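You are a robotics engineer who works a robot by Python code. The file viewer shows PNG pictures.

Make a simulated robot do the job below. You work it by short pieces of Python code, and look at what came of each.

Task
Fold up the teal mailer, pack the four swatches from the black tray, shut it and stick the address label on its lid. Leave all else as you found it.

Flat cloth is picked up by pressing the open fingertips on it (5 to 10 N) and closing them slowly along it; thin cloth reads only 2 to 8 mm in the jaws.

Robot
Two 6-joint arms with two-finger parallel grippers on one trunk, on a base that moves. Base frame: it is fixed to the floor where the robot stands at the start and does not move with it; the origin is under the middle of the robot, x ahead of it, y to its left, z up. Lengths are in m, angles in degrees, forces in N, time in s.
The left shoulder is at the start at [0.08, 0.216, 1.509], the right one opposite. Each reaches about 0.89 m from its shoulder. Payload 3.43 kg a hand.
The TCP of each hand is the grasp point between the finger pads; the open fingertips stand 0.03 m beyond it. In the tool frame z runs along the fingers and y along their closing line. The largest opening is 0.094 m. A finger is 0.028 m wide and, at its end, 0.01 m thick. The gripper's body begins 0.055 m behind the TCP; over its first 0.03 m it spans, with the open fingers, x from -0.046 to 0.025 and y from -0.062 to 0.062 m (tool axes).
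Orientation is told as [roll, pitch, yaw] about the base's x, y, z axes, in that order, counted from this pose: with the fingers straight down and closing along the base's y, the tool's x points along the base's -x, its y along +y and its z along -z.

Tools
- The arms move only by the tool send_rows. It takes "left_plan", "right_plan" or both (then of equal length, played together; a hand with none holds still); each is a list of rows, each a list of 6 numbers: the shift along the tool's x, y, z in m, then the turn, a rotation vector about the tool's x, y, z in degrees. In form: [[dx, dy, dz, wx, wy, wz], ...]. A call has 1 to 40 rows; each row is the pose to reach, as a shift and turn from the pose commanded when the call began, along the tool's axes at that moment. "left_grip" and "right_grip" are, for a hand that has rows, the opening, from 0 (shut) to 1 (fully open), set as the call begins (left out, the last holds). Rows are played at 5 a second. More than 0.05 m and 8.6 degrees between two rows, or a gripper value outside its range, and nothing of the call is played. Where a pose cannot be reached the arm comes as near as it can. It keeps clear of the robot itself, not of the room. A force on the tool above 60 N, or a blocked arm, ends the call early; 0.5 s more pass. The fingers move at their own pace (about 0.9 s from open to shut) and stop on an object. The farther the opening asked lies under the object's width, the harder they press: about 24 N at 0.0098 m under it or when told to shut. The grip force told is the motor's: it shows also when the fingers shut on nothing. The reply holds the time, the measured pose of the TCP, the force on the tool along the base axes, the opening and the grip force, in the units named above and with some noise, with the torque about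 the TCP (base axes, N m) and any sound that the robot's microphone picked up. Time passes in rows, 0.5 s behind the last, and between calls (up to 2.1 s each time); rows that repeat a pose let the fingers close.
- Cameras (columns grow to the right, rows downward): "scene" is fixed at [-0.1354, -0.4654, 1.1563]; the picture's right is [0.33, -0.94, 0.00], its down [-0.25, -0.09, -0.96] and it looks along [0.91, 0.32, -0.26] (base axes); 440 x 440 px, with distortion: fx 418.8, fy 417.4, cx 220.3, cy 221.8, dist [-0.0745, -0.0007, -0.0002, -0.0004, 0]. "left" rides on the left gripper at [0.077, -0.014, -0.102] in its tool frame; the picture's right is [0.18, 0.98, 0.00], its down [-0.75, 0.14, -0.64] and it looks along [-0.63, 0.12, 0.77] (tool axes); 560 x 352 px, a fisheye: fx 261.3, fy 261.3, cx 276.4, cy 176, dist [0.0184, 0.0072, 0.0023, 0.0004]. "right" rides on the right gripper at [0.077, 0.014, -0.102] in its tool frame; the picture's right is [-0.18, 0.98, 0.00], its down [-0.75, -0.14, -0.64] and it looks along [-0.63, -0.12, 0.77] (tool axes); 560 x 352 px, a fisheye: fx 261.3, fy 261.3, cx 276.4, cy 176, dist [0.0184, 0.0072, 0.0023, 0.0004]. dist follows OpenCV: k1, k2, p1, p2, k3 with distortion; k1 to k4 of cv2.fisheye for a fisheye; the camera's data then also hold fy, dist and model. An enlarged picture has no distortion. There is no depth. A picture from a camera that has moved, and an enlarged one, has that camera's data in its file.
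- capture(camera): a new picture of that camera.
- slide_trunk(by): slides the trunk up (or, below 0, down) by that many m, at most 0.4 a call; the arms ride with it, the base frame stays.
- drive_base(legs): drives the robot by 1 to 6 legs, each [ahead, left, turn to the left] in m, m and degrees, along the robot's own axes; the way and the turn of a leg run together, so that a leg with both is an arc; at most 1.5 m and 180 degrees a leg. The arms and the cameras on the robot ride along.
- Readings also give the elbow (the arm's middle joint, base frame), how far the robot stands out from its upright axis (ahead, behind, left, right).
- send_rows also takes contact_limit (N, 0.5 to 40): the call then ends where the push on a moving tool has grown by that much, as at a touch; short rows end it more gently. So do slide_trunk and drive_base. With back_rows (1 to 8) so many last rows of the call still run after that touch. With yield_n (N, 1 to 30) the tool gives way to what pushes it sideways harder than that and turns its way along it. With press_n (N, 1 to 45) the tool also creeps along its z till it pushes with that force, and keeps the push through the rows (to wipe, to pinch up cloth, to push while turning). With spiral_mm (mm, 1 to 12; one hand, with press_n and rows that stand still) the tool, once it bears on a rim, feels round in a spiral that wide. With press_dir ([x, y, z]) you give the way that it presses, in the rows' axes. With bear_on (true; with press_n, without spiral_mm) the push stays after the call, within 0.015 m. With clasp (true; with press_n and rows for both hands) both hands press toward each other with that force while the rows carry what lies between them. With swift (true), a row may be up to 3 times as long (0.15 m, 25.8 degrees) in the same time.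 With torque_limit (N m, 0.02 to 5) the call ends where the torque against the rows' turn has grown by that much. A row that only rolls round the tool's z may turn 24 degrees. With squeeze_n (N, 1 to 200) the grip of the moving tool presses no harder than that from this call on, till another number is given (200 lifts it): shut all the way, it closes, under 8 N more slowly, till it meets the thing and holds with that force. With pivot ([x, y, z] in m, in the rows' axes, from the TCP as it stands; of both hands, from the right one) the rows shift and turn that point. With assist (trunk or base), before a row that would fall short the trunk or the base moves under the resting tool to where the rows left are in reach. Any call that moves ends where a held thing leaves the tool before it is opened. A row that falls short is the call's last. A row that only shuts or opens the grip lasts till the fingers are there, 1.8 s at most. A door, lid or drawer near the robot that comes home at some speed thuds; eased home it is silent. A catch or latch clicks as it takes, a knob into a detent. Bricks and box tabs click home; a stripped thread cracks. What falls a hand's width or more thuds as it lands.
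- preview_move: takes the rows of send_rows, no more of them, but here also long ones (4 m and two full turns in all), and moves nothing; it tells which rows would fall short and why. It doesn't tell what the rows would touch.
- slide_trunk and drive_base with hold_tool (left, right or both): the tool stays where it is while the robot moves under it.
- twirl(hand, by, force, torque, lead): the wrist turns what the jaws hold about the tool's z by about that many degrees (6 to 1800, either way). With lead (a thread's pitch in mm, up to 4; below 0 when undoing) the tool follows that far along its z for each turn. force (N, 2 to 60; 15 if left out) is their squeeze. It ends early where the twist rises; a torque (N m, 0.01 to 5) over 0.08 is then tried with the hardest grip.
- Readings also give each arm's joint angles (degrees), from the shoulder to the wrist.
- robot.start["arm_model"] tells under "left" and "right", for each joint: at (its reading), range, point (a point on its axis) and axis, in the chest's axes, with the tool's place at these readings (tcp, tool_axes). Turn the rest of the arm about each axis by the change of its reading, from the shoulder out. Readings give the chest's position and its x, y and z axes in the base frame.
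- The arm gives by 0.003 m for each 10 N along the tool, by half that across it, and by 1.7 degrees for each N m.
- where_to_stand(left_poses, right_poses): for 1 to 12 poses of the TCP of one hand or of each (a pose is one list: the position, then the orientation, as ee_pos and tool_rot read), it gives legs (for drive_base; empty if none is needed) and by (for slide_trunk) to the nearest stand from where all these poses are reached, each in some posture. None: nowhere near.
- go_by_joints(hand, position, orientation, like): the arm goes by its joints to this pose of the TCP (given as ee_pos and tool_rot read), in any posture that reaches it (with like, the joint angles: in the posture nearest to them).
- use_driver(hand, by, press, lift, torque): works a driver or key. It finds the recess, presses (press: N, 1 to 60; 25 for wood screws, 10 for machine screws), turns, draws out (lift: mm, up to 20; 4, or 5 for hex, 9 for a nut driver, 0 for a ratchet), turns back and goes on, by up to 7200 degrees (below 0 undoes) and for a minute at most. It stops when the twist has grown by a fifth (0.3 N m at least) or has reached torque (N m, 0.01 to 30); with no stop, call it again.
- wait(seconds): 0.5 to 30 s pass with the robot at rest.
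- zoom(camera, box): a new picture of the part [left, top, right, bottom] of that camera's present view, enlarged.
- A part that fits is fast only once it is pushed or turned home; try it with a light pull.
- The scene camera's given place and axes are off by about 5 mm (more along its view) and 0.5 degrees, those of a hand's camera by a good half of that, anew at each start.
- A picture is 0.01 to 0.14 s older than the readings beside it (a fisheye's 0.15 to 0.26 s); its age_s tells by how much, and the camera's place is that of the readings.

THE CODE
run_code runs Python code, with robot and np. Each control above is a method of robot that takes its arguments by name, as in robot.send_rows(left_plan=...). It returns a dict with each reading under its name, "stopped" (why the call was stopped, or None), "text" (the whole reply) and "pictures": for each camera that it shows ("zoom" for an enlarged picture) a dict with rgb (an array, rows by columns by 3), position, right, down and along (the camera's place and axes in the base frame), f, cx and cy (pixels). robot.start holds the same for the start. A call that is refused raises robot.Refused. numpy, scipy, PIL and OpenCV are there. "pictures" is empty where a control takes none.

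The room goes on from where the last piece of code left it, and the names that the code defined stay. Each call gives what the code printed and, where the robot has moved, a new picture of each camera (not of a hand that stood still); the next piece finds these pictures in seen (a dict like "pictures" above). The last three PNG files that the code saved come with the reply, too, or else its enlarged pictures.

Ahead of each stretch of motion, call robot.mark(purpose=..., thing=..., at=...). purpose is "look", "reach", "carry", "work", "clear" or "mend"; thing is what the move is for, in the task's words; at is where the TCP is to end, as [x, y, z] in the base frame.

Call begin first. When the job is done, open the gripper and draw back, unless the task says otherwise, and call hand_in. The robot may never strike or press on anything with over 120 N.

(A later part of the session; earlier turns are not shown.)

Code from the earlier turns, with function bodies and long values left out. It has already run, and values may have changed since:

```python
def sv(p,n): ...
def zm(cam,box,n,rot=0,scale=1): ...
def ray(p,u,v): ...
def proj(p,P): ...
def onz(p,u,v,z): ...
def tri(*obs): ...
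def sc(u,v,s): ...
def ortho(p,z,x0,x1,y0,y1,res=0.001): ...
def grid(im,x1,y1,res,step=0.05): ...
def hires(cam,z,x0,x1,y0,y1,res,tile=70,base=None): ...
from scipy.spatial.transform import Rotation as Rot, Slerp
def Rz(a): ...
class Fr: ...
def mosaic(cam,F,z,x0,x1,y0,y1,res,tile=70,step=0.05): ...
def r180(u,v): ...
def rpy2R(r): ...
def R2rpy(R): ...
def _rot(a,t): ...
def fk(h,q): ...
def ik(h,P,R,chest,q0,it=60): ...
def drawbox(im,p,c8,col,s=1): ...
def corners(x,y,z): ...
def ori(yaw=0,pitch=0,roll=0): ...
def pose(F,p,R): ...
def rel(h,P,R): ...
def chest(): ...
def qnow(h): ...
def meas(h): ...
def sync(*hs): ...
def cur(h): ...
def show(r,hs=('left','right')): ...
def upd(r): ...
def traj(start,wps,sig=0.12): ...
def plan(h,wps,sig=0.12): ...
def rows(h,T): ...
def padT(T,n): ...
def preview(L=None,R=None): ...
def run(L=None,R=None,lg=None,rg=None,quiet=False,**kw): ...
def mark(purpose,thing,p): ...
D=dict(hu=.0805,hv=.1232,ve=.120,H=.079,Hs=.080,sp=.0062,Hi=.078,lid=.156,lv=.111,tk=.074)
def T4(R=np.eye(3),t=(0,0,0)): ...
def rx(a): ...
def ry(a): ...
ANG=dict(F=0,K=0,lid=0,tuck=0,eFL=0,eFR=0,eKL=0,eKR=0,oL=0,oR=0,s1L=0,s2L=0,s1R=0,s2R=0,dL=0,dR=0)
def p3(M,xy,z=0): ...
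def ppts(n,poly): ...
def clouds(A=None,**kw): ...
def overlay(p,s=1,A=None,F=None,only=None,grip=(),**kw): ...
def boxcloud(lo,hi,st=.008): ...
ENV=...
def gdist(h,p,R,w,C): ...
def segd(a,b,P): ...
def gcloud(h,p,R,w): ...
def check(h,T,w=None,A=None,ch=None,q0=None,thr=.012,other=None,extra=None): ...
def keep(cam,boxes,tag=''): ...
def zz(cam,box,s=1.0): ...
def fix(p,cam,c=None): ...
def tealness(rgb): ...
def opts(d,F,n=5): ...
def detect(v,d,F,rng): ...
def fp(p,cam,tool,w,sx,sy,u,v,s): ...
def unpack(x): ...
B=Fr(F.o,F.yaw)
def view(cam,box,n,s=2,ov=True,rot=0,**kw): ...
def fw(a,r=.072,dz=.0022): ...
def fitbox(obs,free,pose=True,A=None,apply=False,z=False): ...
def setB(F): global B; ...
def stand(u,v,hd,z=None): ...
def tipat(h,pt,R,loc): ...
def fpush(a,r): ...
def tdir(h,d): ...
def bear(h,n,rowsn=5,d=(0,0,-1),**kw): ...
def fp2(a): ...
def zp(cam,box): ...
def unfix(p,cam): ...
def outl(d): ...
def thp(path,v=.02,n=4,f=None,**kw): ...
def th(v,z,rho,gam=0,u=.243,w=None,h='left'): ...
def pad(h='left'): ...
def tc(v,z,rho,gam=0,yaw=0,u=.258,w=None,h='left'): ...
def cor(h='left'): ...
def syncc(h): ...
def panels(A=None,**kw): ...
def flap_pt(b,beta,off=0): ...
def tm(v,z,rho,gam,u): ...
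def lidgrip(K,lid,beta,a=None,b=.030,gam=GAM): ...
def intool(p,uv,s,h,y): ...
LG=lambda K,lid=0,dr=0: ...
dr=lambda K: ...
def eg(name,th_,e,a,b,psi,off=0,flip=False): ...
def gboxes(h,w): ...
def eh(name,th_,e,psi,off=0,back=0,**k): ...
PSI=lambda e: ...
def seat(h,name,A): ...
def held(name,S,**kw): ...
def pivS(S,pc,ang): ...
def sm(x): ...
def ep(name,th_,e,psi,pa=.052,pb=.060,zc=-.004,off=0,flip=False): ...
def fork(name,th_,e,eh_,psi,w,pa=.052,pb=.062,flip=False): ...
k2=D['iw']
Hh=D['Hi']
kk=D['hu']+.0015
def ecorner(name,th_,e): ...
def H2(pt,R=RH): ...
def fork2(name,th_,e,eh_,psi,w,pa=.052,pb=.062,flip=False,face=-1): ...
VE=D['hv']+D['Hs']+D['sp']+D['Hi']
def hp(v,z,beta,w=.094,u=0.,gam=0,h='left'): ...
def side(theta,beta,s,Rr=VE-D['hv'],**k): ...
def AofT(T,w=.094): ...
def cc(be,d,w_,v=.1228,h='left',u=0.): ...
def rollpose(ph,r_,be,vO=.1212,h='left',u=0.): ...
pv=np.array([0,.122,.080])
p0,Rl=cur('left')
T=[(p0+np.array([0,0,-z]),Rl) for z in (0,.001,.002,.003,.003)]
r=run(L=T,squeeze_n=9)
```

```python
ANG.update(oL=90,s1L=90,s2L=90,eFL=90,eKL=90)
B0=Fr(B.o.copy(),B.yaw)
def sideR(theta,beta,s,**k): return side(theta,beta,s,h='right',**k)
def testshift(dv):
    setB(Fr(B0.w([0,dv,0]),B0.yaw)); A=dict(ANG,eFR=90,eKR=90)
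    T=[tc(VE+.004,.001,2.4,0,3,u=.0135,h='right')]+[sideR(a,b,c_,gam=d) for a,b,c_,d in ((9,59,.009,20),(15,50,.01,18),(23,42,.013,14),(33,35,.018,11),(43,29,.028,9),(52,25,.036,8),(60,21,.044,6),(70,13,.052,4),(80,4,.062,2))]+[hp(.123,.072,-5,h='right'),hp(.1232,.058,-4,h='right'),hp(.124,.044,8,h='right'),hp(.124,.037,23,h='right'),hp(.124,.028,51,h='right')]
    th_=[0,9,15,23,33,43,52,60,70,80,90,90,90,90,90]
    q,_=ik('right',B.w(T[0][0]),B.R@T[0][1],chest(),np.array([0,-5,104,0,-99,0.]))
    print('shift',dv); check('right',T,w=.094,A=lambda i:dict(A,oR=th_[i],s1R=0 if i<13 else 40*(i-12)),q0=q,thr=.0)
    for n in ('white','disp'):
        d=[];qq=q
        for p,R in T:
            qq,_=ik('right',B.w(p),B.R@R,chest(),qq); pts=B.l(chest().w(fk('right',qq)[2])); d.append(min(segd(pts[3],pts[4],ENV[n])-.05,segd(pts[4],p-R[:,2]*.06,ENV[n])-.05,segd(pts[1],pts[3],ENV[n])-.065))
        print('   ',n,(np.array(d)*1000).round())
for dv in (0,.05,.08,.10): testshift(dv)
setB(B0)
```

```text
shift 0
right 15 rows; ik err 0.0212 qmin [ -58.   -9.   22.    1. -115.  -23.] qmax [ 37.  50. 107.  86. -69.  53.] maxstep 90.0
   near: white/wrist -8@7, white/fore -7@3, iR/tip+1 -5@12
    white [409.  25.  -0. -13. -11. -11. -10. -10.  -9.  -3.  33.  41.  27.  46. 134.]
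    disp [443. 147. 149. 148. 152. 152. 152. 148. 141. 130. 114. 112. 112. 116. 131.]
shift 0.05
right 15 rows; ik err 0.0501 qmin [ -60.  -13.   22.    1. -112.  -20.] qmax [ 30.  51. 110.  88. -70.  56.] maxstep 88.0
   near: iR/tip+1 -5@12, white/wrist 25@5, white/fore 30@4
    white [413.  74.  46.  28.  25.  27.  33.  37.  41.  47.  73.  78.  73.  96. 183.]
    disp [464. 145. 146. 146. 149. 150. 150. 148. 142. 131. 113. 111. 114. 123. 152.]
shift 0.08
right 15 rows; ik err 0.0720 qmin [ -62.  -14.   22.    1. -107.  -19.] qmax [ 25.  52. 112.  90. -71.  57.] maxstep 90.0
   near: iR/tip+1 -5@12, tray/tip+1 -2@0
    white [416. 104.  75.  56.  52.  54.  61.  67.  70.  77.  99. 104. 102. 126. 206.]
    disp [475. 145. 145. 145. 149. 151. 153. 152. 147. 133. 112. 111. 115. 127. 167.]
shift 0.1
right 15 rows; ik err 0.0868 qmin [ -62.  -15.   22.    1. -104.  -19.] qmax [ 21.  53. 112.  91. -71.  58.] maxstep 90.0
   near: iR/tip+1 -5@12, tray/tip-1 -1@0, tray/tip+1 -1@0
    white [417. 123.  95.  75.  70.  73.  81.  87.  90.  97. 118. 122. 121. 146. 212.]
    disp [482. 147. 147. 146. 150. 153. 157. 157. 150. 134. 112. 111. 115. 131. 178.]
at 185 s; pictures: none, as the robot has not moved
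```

```python
DV=.09
p0,Rl=cur('left'); pm=B.l(meas('left')[0]); print(p0,pm)
RL=ori(0,0,0)
TL=[(p0+(np.array([.0008,.1176,.0415])-p0)*x,Slerp([0,1],Rot.from_matrix([Rl,RL]))(x).as_matrix()) for x in (.35,.7,1)]
TL+=[(np.array([.0008,.1176,.0442]),RL)]
TL+=traj(TL[-1],[(np.array([.0008,.1176+DV,.0445]),RL,.055)],sig=.15)
syncc('right'); p1,Rr=cur('right')
hov=(np.array([-.012,-.272+DV,.078]),ori(-3,2,2))
TRr=[(p1,Rr)]*1+traj((p1,Rr),[(p1+[-.002,-.002,.022],ori(90,3,5),.05),(np.array([-.016,-.15,.122]),ori(55,7,4),.08,38),(np.array([-.014,-.18,.10]),ori(15,5,3),.08,38),(*hov,.07,35)],sig=.12)
print(len(TL),len(TRr))
n=max(len(TL),len(TRr)); TLp=padT(TL,n); TRp=padT(TRr,n)
for i in range(0,n,2):
    dv=TLp[i][0][1]-.1176; setB(Fr(B0.w([0,dv,0]),B0.yaw)); pR=TRp[i][0]-[0,dv,0]
    check('right',[(pR,TRp[i][1])],w=.065,A=dict(ANG,eFR=113 if i<3 else 65,eKR=115 if i<3 else 65),thr=.012)
setB(B0)
preview(L=TL,R=TRr)
```

```text
[0.0003     0.11826662 0.04292401] [0.00133124 0.11786217 0.04742982]
15 18
right 1 rows; ik err 0.0000 qmin [ -13.   -1.  112.    5. -110.  -77.] qmax [ -13.   -1.  112.    5. -110.  -77.] maxstep 0
   near: eKR/tip-1 -3@0, eFR/tip+1 -3@0
right 1 rows; ik err 0.0000 qmin [ -13.   -1.  115.    5. -111.  -77.] qmax [ -13.   -1.  115.    5. -111.  -77.] maxstep 0
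   near: eFR/tip+1 6@0, eKR/tip-1 8@0
right 1 rows; ik err 0.0000 qmin [ -11.   -3.  118.    5. -111.  -72.] qmax [ -11.   -3.  118.    5. -111.  -72.] maxstep 0
   near: 
right 1 rows; ik err 0.0000 qmin [  -8.   -5.  121.    4. -109.  -61.] qmax [  -8.   -5.  121.    4. -109.  -61.] maxstep 0
   near: 
right 1 rows; ik err 0.0000 qmin [  -5.   -7.  122.    4. -108.  -49.] qmax [  -5.   -7.  122.    4. -108.  -49.] maxstep 0
   near: 
right 1 rows; ik err 0.0000 qmin [  -3.   -8.  121.    3. -107.  -37.] qmax [  -3.   -8.  121.    3. -107.  -37.] maxstep 0
   near: 
right 1 rows; ik err 0.0000 qmin [  -1.   -7.  120.    3. -107.  -24.] qmax [  -1.   -7.  120.    3. -107.  -24.] maxstep 0
   near: 
right 1 rows; ik err 0.0000 qmin [   0.   -7.  117.    3. -106.  -11.] qmax [   0.   -7.  117.    3. -106.  -11.] maxstep 0
   near: 
right 1 rows; ik err 0.0000 qmin [  -0.   -6.  114.    2. -105.    1.] qmax [  -0.   -6.  114.    2. -105.    1.] maxstep 0
   near: 
preview 18 every row is in reach
at 185 s; pictures: scene
```

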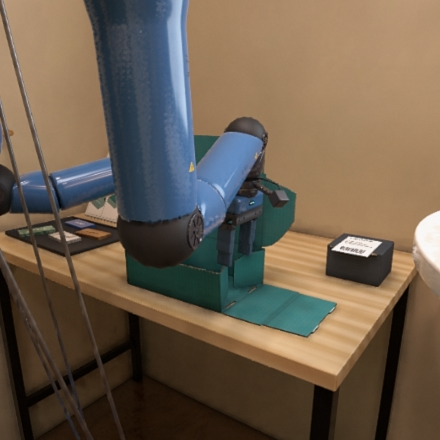

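```python
mark('carry','teal mailer',TL[-1][0])
r=run(L=TL,R=TRr)
setB(Fr(B0.w([0,DV,0]),B0.yaw)); ANG.update(eFR=65,eKR=65,F=84.5,K=84.5,lid=0)
P1=view('scene',[70,170,330,350],'a.png',2.5,A=dict(ANG))
pr=fix(robot.capture(camera='right')['pictures']['right'],'right'); sv(overlay(pr,2),'b.png')
pl=fix(robot.capture(camera='left')['pictures']['left'],'left'); sv(overlay(pl,2),'c.png')
```

```text
t 189.8 stopped: None
  left p [0.0008 0.2097 0.0432] err [-0.   2.1 -1.3] [0.2 0.1 0.4] F [ 0.32 -0.02 -0.2 ] M [0.002 0.073 0.   ] w 0.0136 7.9
  right p [-0.0127 -0.1832  0.0754] err [-0.7 -1.2 -2.6] [ 0.   0.5 -0. ] F [-0.41 -0.   -0.7 ] M [0.007 0.012 0.04 ] w 0.066 0.0
  >> left joints allow a turn about the tool's z of: [180.0, -160.0]
  >> right joints allow a turn about the tool's z of: [170.0, -170.0]
at 190 s; pictures: scene, right, left, a.png, b.png, c.png
```

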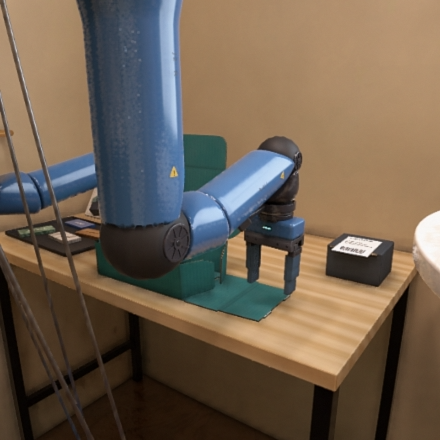

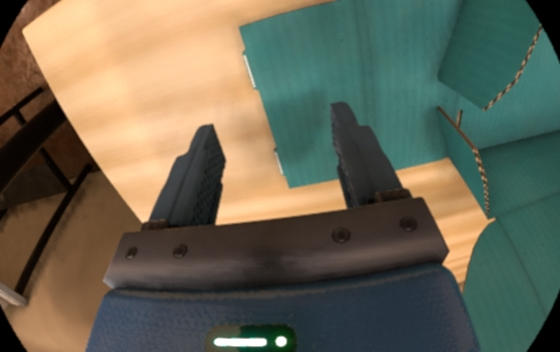

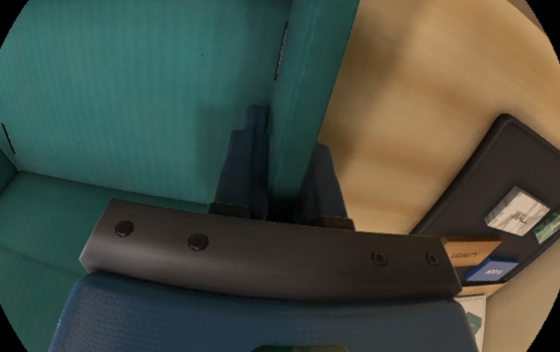

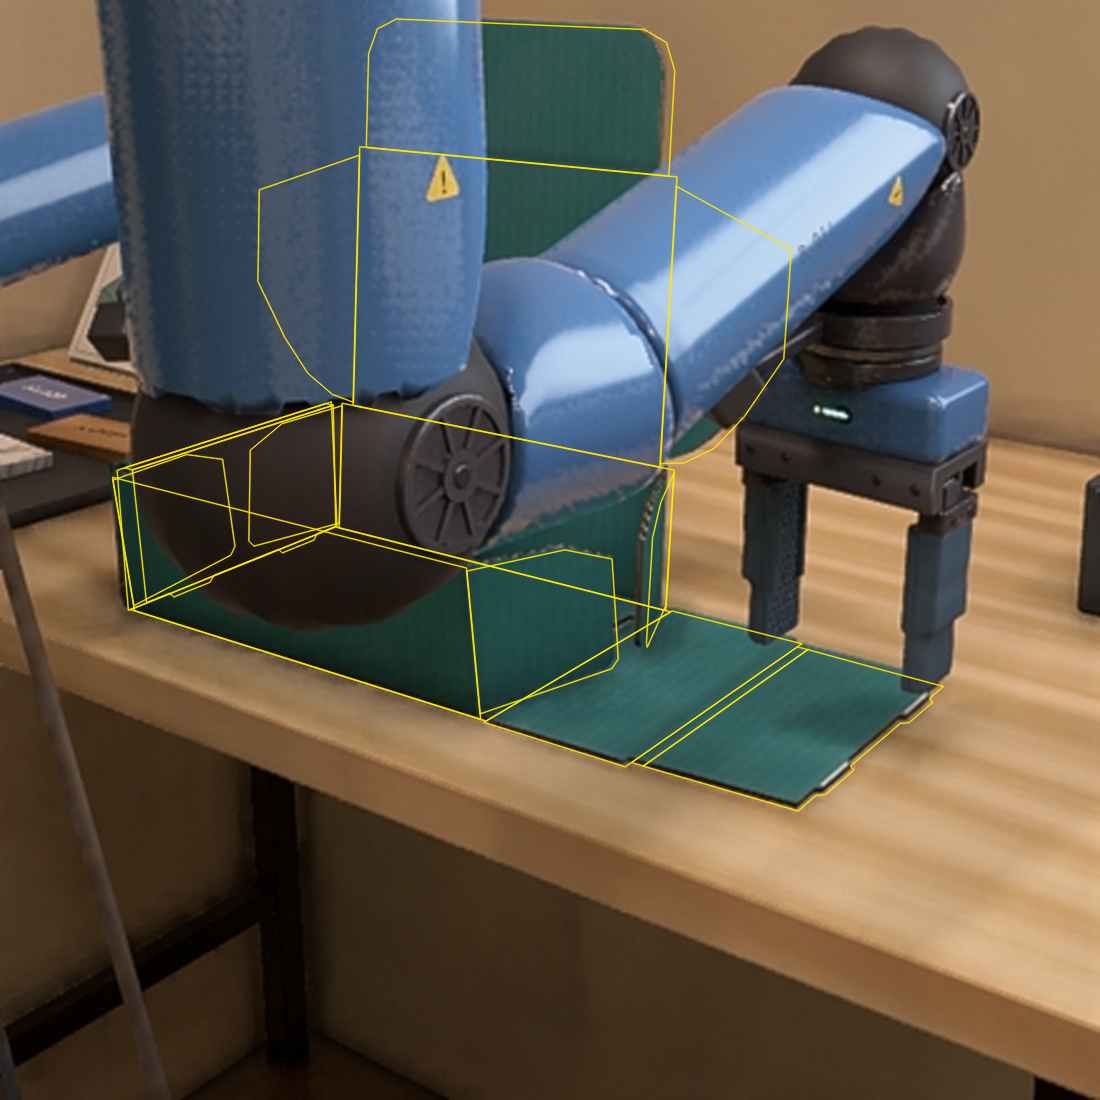

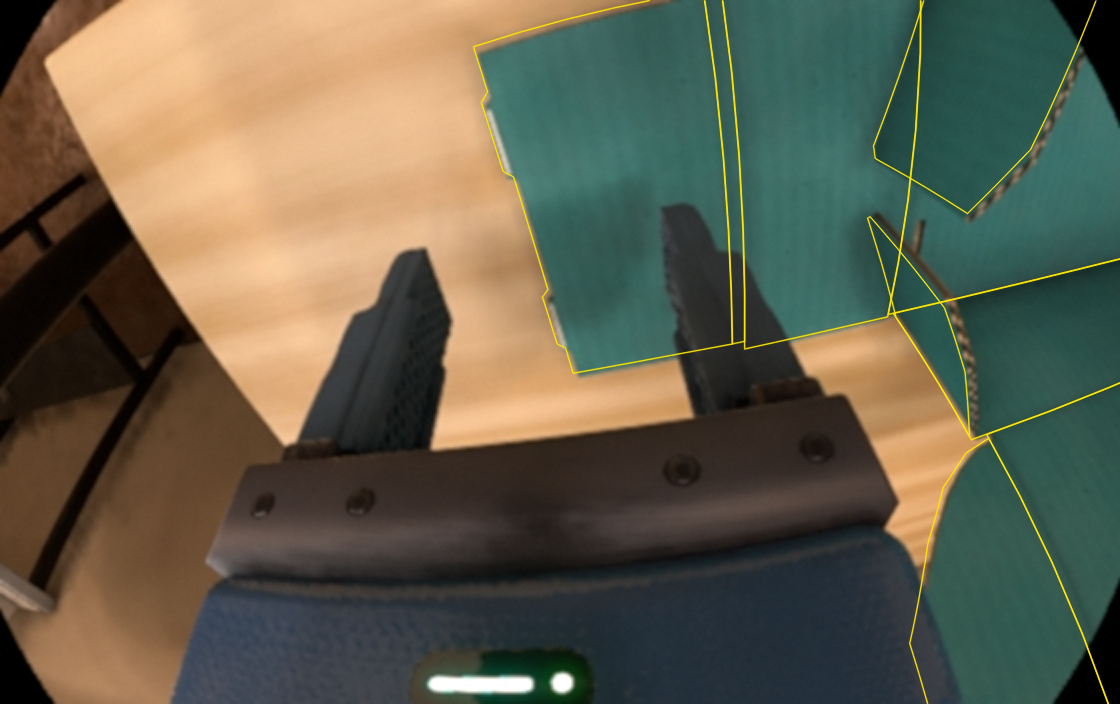

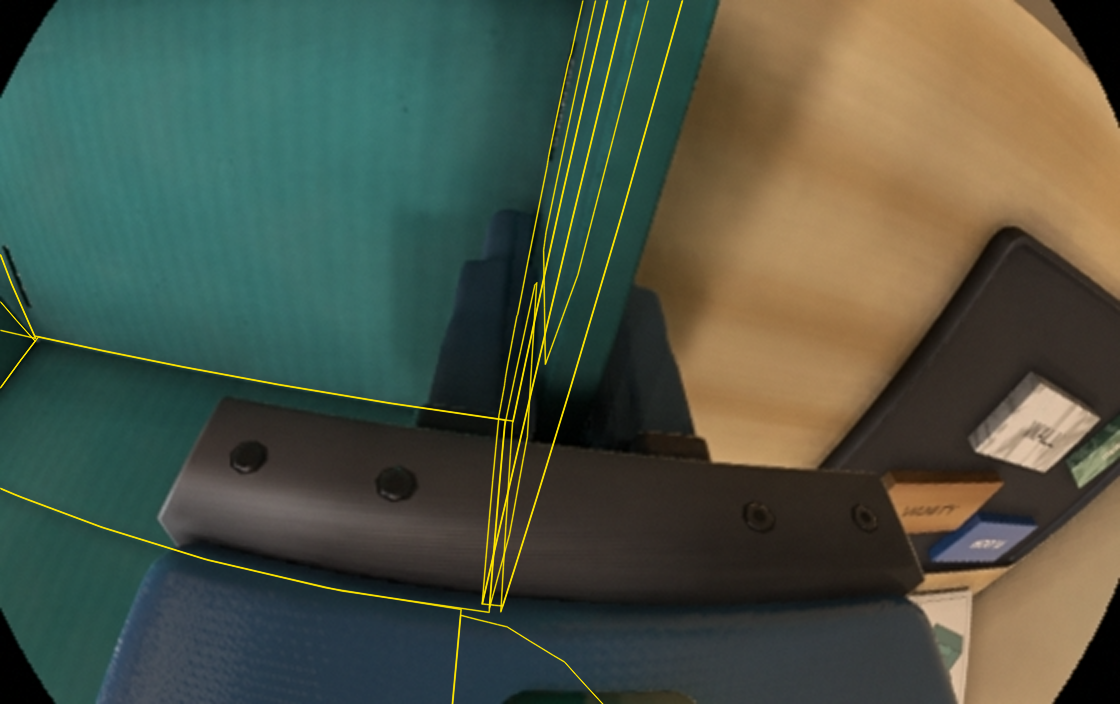

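```python
P1=view('scene',[170,245,300,335],'a.png',2.5,ov=False)
P3=view('right',[400,0,560,230],'b.png',2,ov=False)
P4=view('right',[220,0,400,200],'c.png',2,ov=False)
```

```text
at 190 s; pictures: a.png, b.png, c.png
```

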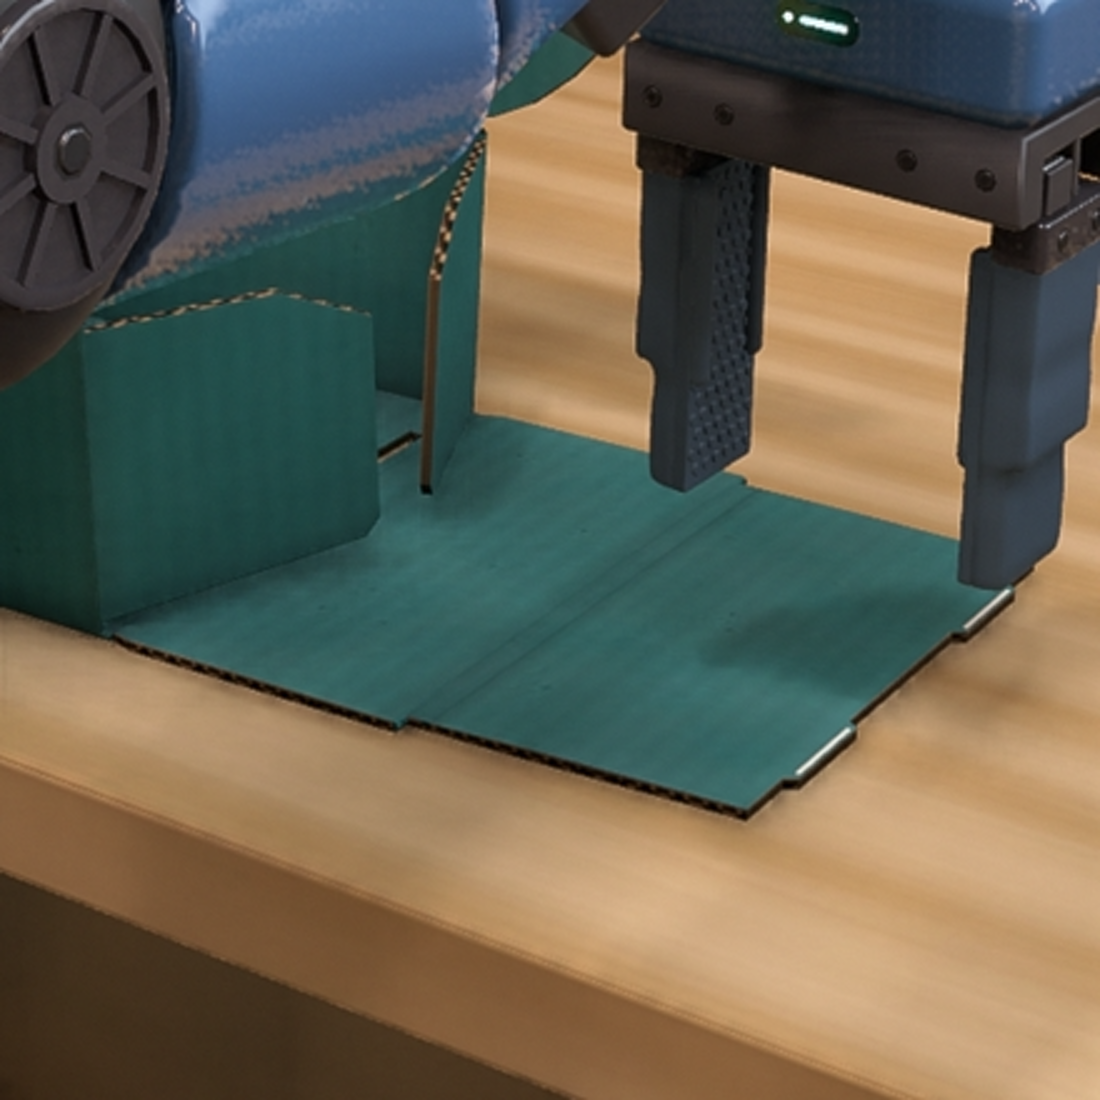

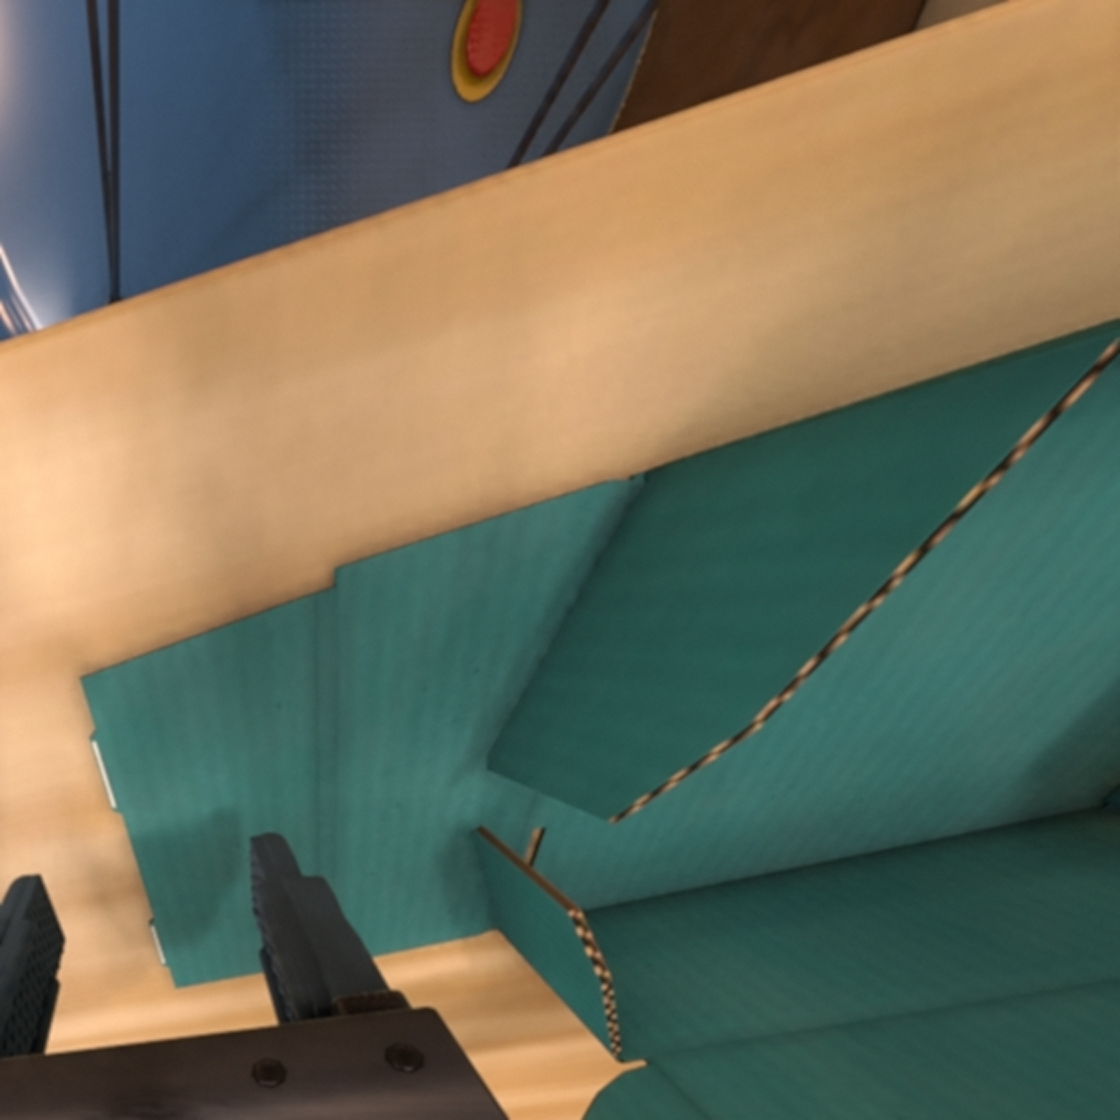

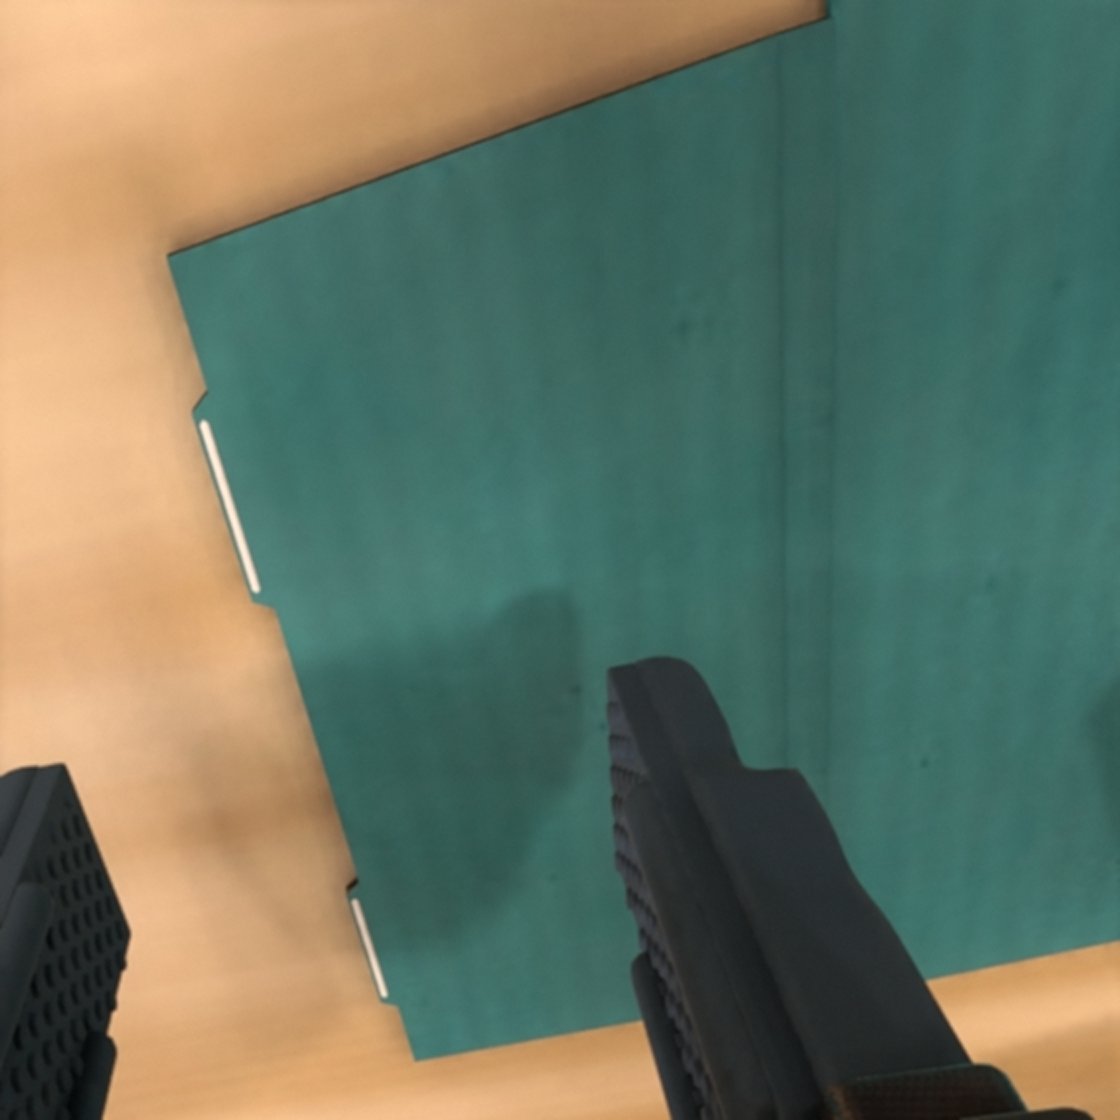

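```python
obs=[(P1,2.5,'iR',(-k2,-Hh,.0015),(747,809)),(P1,2.5,'oR',(kk,-D['Hs'],.0015),(745,478)),(P1,2.5,'oR',(-kk,-D['Hs'],.0015),(400,723)),
     (P4,2,'iR',(-k2,-Hh,.0015),(169,257)),(P4,2,'iR',(k2,-Hh,.0015),(415,1060)),(P3,2,'oR',(-kk,-D['Hs'],.0015),(336,568)),
     (P1,2.5,'eFR',(-.0598,-.0745),(371,314)),(P3,2,'eFR',(-.0598,-.0745),(613,821)),(P1,2.5,'eFR',(-.0715,-.05),(273,291)),(P3,2,'eFR',(-.0715,-.05),(752,730)),
     (P1,2.5,'eKR',(.0598,-.0745),(434,278)),(P3,2,'eKR',(.0598,-.0745),(575,913)),(P3,2,'eKR',(.0069,-.0745),(480,828)),(P1,2.5,'F',(-D['H'],-D['ve']),(81,331))]
F_,A_=fitbox(obs,['F','K','eFR','eKR'],apply=True)
cF=ecorner('eFR',ANG['F'],ANG['eFR']); cK=ecorner('eKR',ANG['K'],ANG['eKR']); print(cF,cK,B.o,B.yaw)
print(B.l(meas('left')[0]),B.l(meas('right')[0]))
print(ecorner('eFR',ANG['F'],115),ecorner('eKR',ANG['K'],115))
```

```text
shift [0.1 2.2] yaw 0.56 {'F': np.float64(85.8), 'K': np.float64(85.8), 'eFR': np.float64(66.5), 'eKR': np.float64(66.8)} res [ 0.2  0.2  1.1 -0.4 -0.1  0.1  0.4 -0.3  0.6  0.3  0.4 -0.3 -0.5 -0.1  0.7 -0.   0.9  0.7  0.  -0.9  0.7 -0.4  0.6 -0.4 -0.1 -0.5  0.5 -0.5]
[-0.03832576 -0.13744384  0.07615981] [ 0.0382407  -0.13721487  0.07617433] [ 0.64207073 -0.04988375  0.79997018] -13.634390932438066
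[0.00187539 0.11753809 0.04322982] [-0.01543174 -0.27520939  0.07542982]
[-0.03887073 -0.09639575  0.07611989] [ 0.03888415 -0.09639575  0.07612708]
at 190 s; pictures: none, as the robot has not moved
```

```python
sync('left','right'); p0,Rl=cur('left')
othR=('right',*cur('right'),.066)
wL=.0645; RHL=ori(-90,0,-5)
def H2L(v,z,R=RHL,u=0.): return tipat('left',[u,v,z],R,[0,0,.03]),R
Wl=H2L(-.1375,.0785)
T=[cur('left')]+plan('left',[(np.array([-.006,.114,.122]),ori(-5,6,0),.11),(np.array([-.014,.07,.128]),ori(-25,7,-2),.14,40),(np.array([-.008,-.09,.128]),ori(-82,5,-5),.14,40),(Wl[0]+[0,.003,.011],ori(-90,2,-5),.1),(*Wl,.04)],sig=.12)
q=check('left',T,w=wL,other=othR,thr=.012)
preview(L=T)
mark('reach','right ears of the mailer',Wl[0])
r=run(L=T,lg=wL/.094,squeeze_n=200)
pl=fix(robot.capture(camera='left')['pictures']['left'],'left'); sv(overlay(pl,2,grip=('left',)),'c.png')
P3=view('right',[380,0,560,230],'b.png',1.5,A=dict(ANG),grip=('left',),only=['eFR','eKR'])
```

```text
left 20 rows; ik err 0.0001 qmin [ -39.   -7.   98.   -1. -109.  -48.] qmax [  -6.   12.  123.    4. -101.    7.] maxstep 5.0
   near: eKR/tip+1 2@19, eFR/tip-1 2@19, base/tip-1 12@0
preview 20 every row is in reach
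t 194.9 stopped: None
  left p [ 0.0002 -0.1363  0.1091] err [ 0.2 -1.4  0.7] [-0.1 -0.1  0.2] F [-0.02  0.51 -0.3 ] M [0.017 0.014 0.01 ] w 0.0647 0.1
  >> left joints allow a turn about the tool's z of: [120.0, -220.0]
at 195 s; pictures: scene, left, c.png, b.png
```

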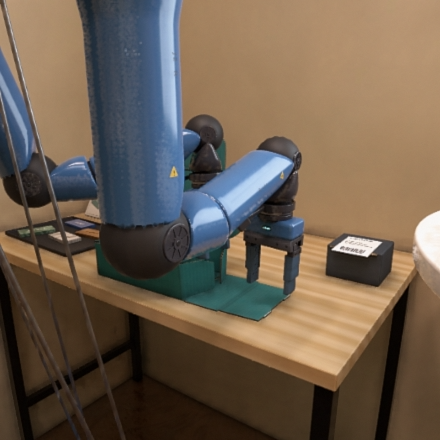

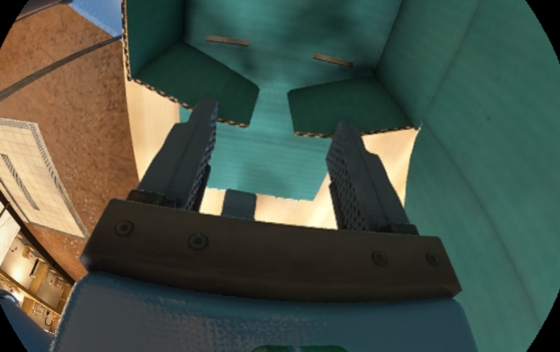

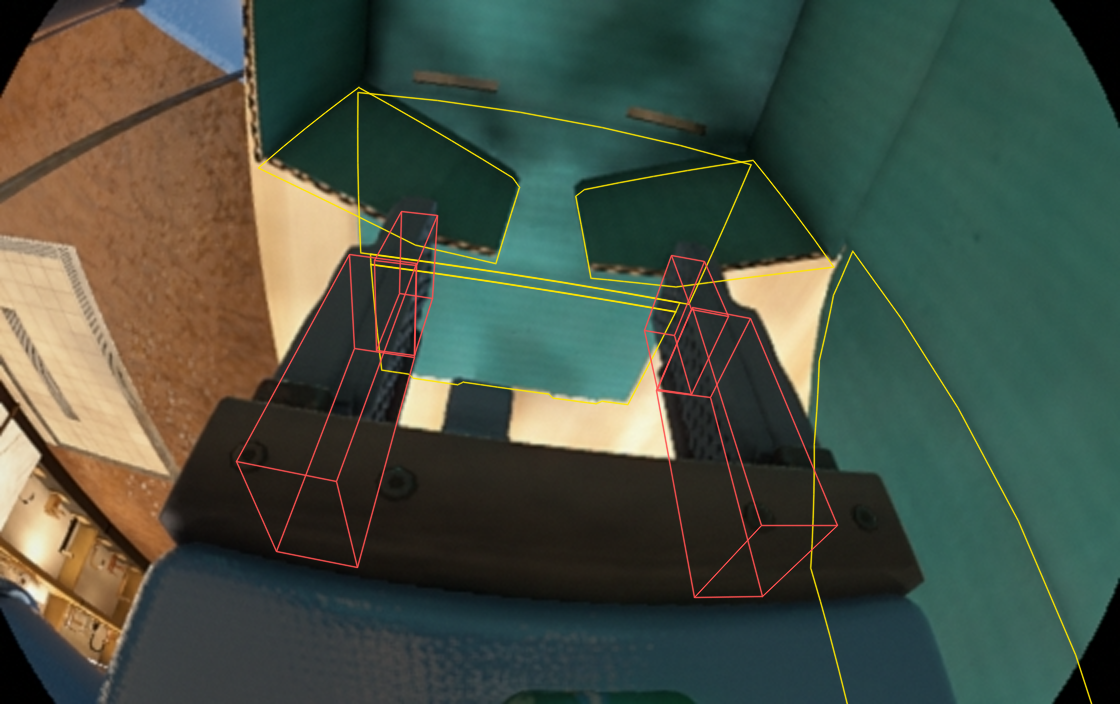

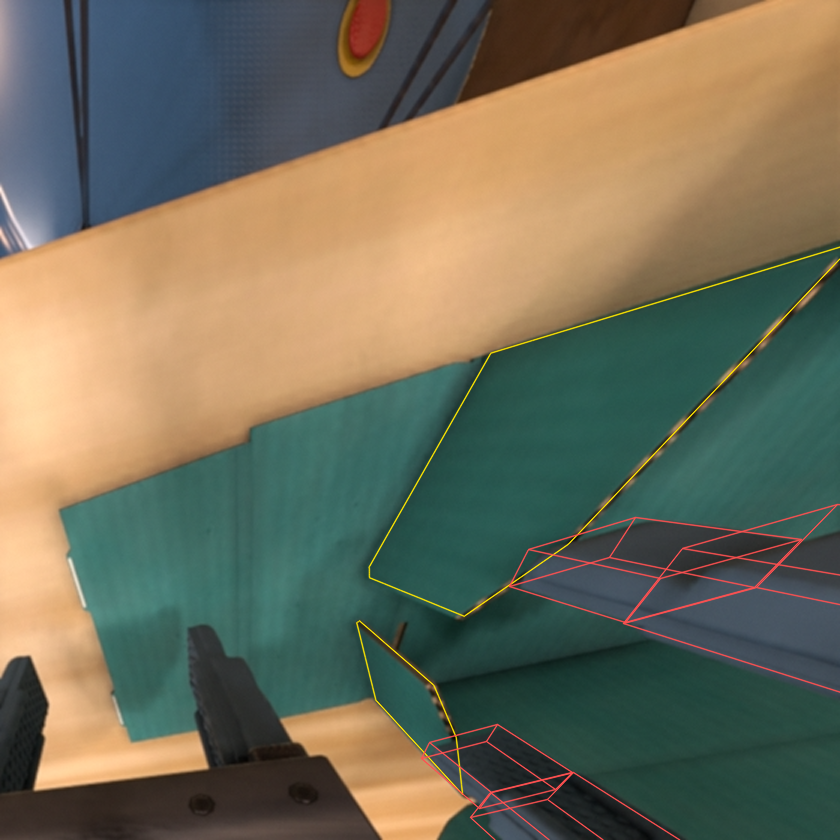

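```python
sync('left'); p0,Rl=cur('left')
N=8; s=sm(np.arange(1,N+1)/N)*.6+.4*np.arange(1,N+1)/N
T=[(p0+[0,0,-.002],Rl),(p0+[0,0,-.003],Rl),(p0+[0,0,-.003],Rl)]+[(p0+[0,.043*x,-.003],Rl) for x in s]
mark('work','right ears of the mailer',T[-1][0])
r=run(L=T,press_n=5,press_dir=tdir('left',(0,0,-1)),bear_on=True)
syncc('left'); r=bear('left',20,4); ANG.update(eFR=115,eKR=115)
pl=fix(robot.capture(camera='left')['pictures']['left'],'left'); sv(overlay(pl,2),'c.png')
P3=view('right',[220,0,560,230],'b.png',2,A=dict(ANG),only=['eFR','eKR','iR','oR'])
```

```text
t 197.5 stopped: None
  left p [-0.0012 -0.0914  0.1045] err [-1.3  2.  -1.6] [-0.   0.3 -0. ] F [ 0.92  0.02 -0.5 ] M [-0.01  -0.044  0.01 ] w 0.0647 0.2
  >> left joints allow a turn about the tool's z of: [120.0, -220.0]
t 198.8 stopped: None
  left p [ 0.0007 -0.0916  0.079 ] err [  1.9  -0.3 -25.5] [0.1 0.  0. ] F [-0.24  0.56 -0.8 ] M [ 0.024 -0.015 -0.03 ] w 0.0647 0.0
  >> left joints allow a turn about the tool's z of: [120.0, -220.0]
at 199 s; pictures: scene, left, c.png, b.png
```

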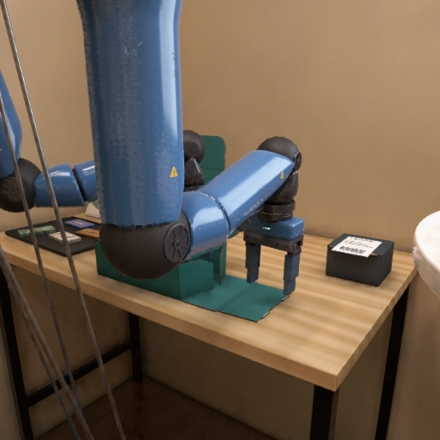

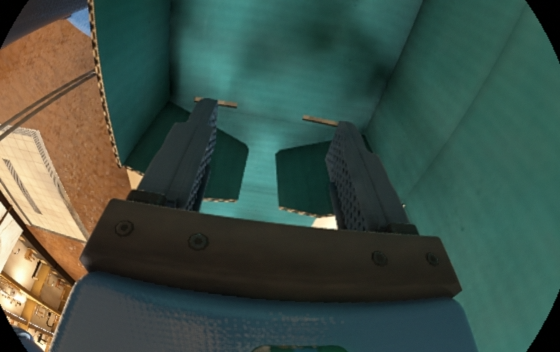

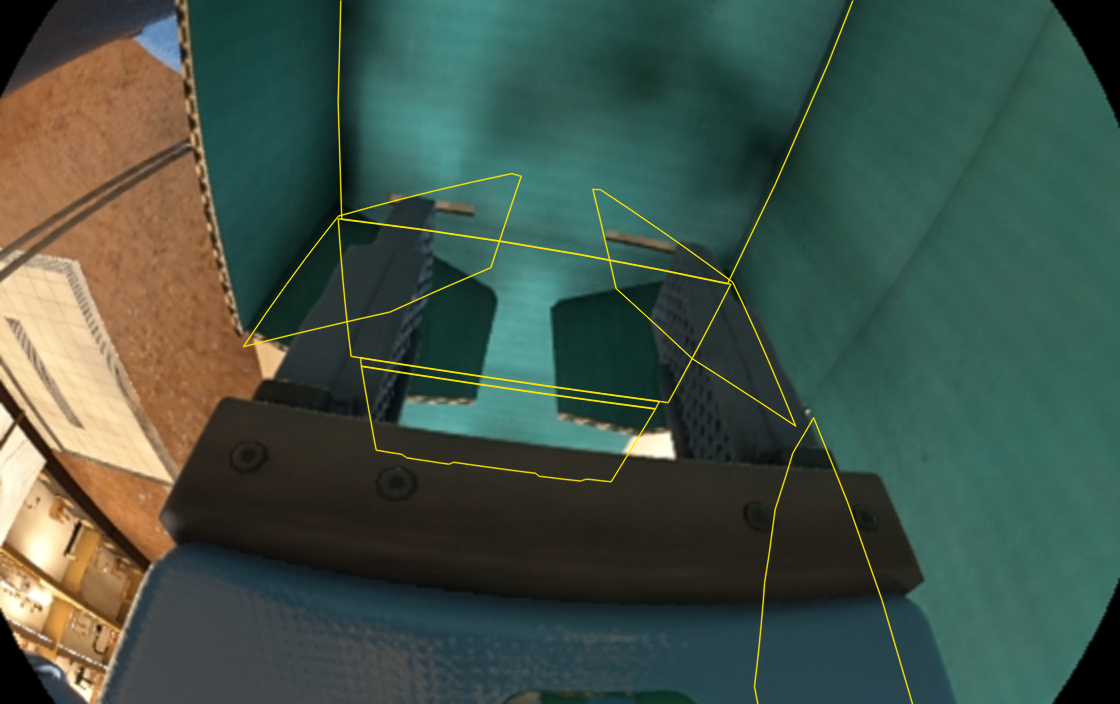

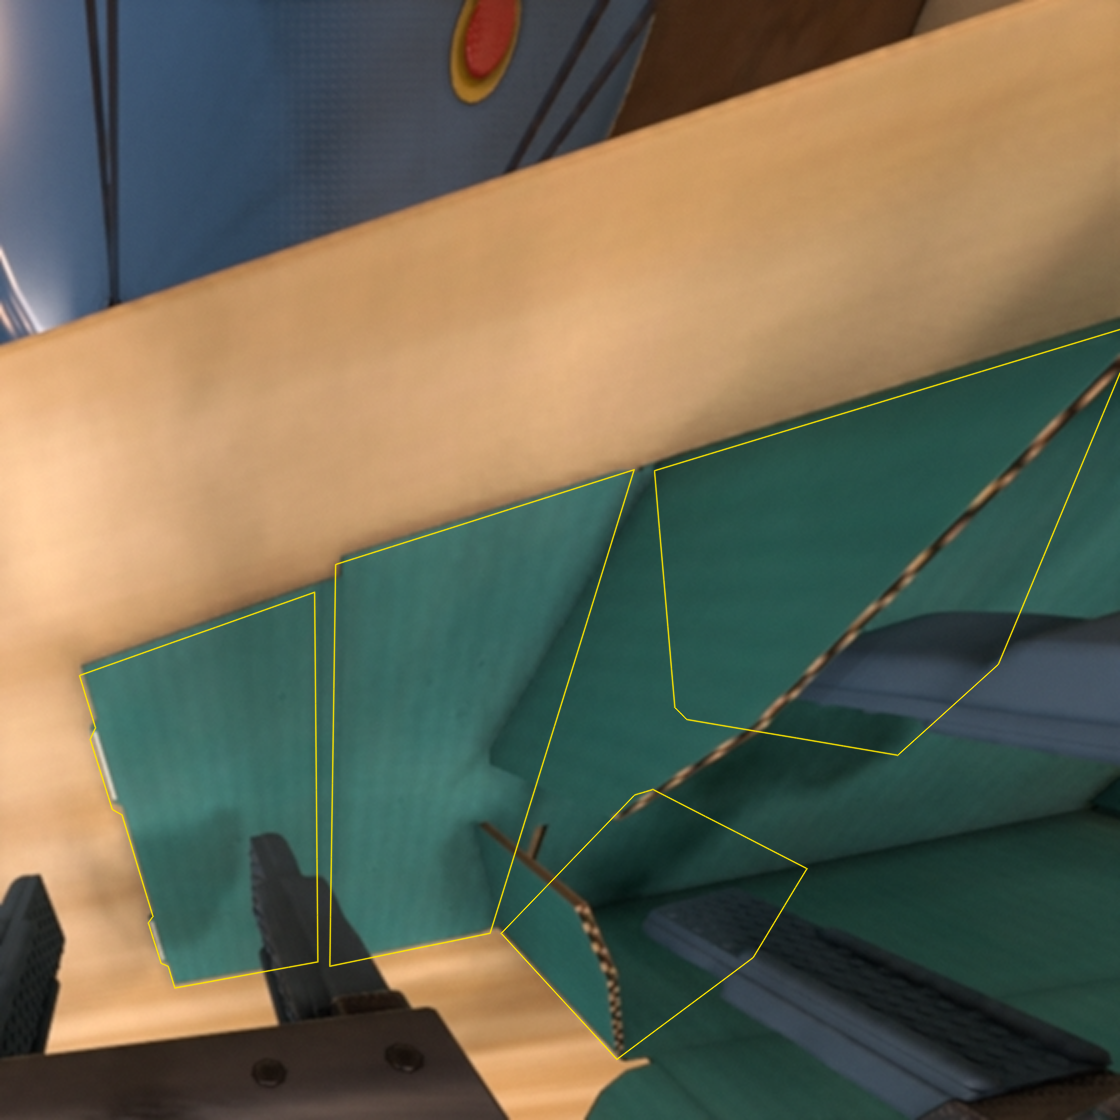

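```python
sync('left'); p0,Rl=cur('left'); ANG.update(eFR=67,eKR=68)
obs=[(P3,2,'iR',(-k2,-Hh,.0015),(82,666)),(P3,2,'iR',(k2,-Hh,.0015),(175,985)),(P3,2,'oR',(-kk,-D['Hs'],.0015),(341,556)),(P3,2,'oR',(kk,-.001,.0015),(497,929)),
     (P3,2,'eFR',(-.0598,-.0745),(617,817)),(P3,2,'eKR',(.0598,-.0745),(583,907)),(P3,2,'eKR',(.0069,-.0745),(484,824))]
F_,A_=fitbox(obs,['eFR','eKR'],apply=True); p0,Rl=cur('left'); othR=('right',*cur('right'),.066)
wL=.034
Wa=H2L(-.100,.083,ori(-90,3,-5)); Wb=H2L(-.135,.089,ori(-90,4,-6)); Wc=H2L(-.167,.080,ori(-90,3,-6)); Wd=H2L(-.166,.022,ori(-90,0,-6)); We=H2L(-.130,.011,ori(-90,0,-4)); Wf=H2L(-.1035,.0075,ori(-90,0,-3))
T=plan('left',[(*Wa,.09),(*Wb,.09),(*Wc,.09),(*Wd,.1),(*We,.06),(*Wf,.05)],sig=.1)
def efrom(p,R):
    c=p+R@[.014,wL/2+.015,-.025]
    return 90+np.degrees(np.arctan2(c[1]+.1175+.0016,.083-abs(c[0])))
EE=[67 if i<len(T)*.6 else max(67,efrom(*t_)) for i,t_ in enumerate(T)]; print(np.round(EE))
q=check('left',T,w=wL,A=lambda i:dict(ANG,eFR=EE[i],eKR=EE[i]),other=othR,thr=.01)
check('left',T[:int(len(T)*.6)],w=wL,other=othR,thr=.01)
preview(L=T)
```

```text
shift [-1.8  1.6] yaw -0.07 {'eFR': np.float64(65.4), 'eKR': np.float64(66.4)} res [-0.3  0.1  0.7  0.6  0.4 -0.4 -1.1  1.1  0.7 -1.1  0.1  0.2 -0.4 -0.6]
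[ 67.  67.  67.  67.  67.  67.  67.  67.  67.  67.  78.  90. 102. 112. 120. 122.]
left 16 rows; ik err 0.0000 qmin [ -43.    7.   86.    2. -106.  -52.] qmax [-35.  13. 105.   4. -95. -45.] maxstep 4.0
   near: eKR/fin+1 -3@9, eFR/fin-1 -3@9, eKR/tip+1 -1@9, eFR/tip-1 -1@9, base/tip+1 5@15, base/tip-1 5@15, desk/tip-1 7@15, desk/tip+1 7@15, oR/tip+1 7@14, oR/tip-1 7@14, other/boss 24@7, other/wrist 40@8
left 9 rows; ik err 0.0000 qmin [ -43.    7.   88.    2. -106.  -52.] qmax [-35.  13. 105.   4. -96. -45.] maxstep 4.0
   near: eFR/fin-1 1@8, eKR/fin+1 2@8, eFR/tip-1 3@8, eKR/tip+1 3@8, other/boss 24@7, other/wrist 40@8
preview 16 every row is in reach
at 199 s; pictures: scene
```

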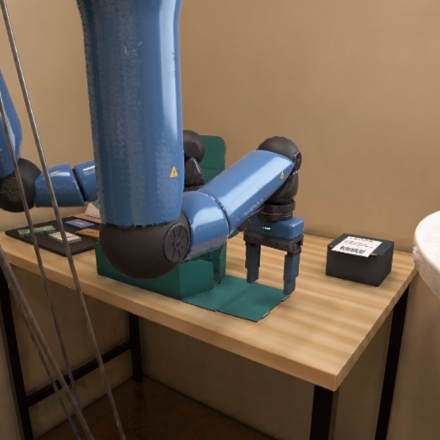

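```python
Wc=H2L(-.170,.080,ori(-90,3,-6)); Wd=H2L(-.171,.024,ori(-90,0,-6))
T=plan('left',[(*Wa,.09),(*Wb,.09),(*Wc,.09),(*Wd,.1),(*We,.06),(*Wf,.05)],sig=.1)
mark('mend','right ears of the mailer',Wf[0])
r=run(L=T,lg=wL/.094); ANG.update(eFR=121,eKR=121)
pl=fix(robot.capture(camera='left')['pictures']['left'],'left'); sv(overlay(pl,2),'c.png')
P3=view('right',[220,0,560,230],'b.png',2,A=dict(ANG),only=['eFR','eKR','iR','oR'],grip=('left',))
```

```text
t 202.6 stopped: None
  left p [-0.0007 -0.1015  0.0389] err [-0.7  0.4  1.5] [-0.3 -0.   0. ] F [-0.24 -0.27 -0.8 ] M [ 0.002 -0.01  -0.01 ] w 0.0341 0.0
  >> left joints allow a turn about the tool's z of: [120.0, -220.0]
at 203 s; pictures: scene, left, c.png, b.png
```

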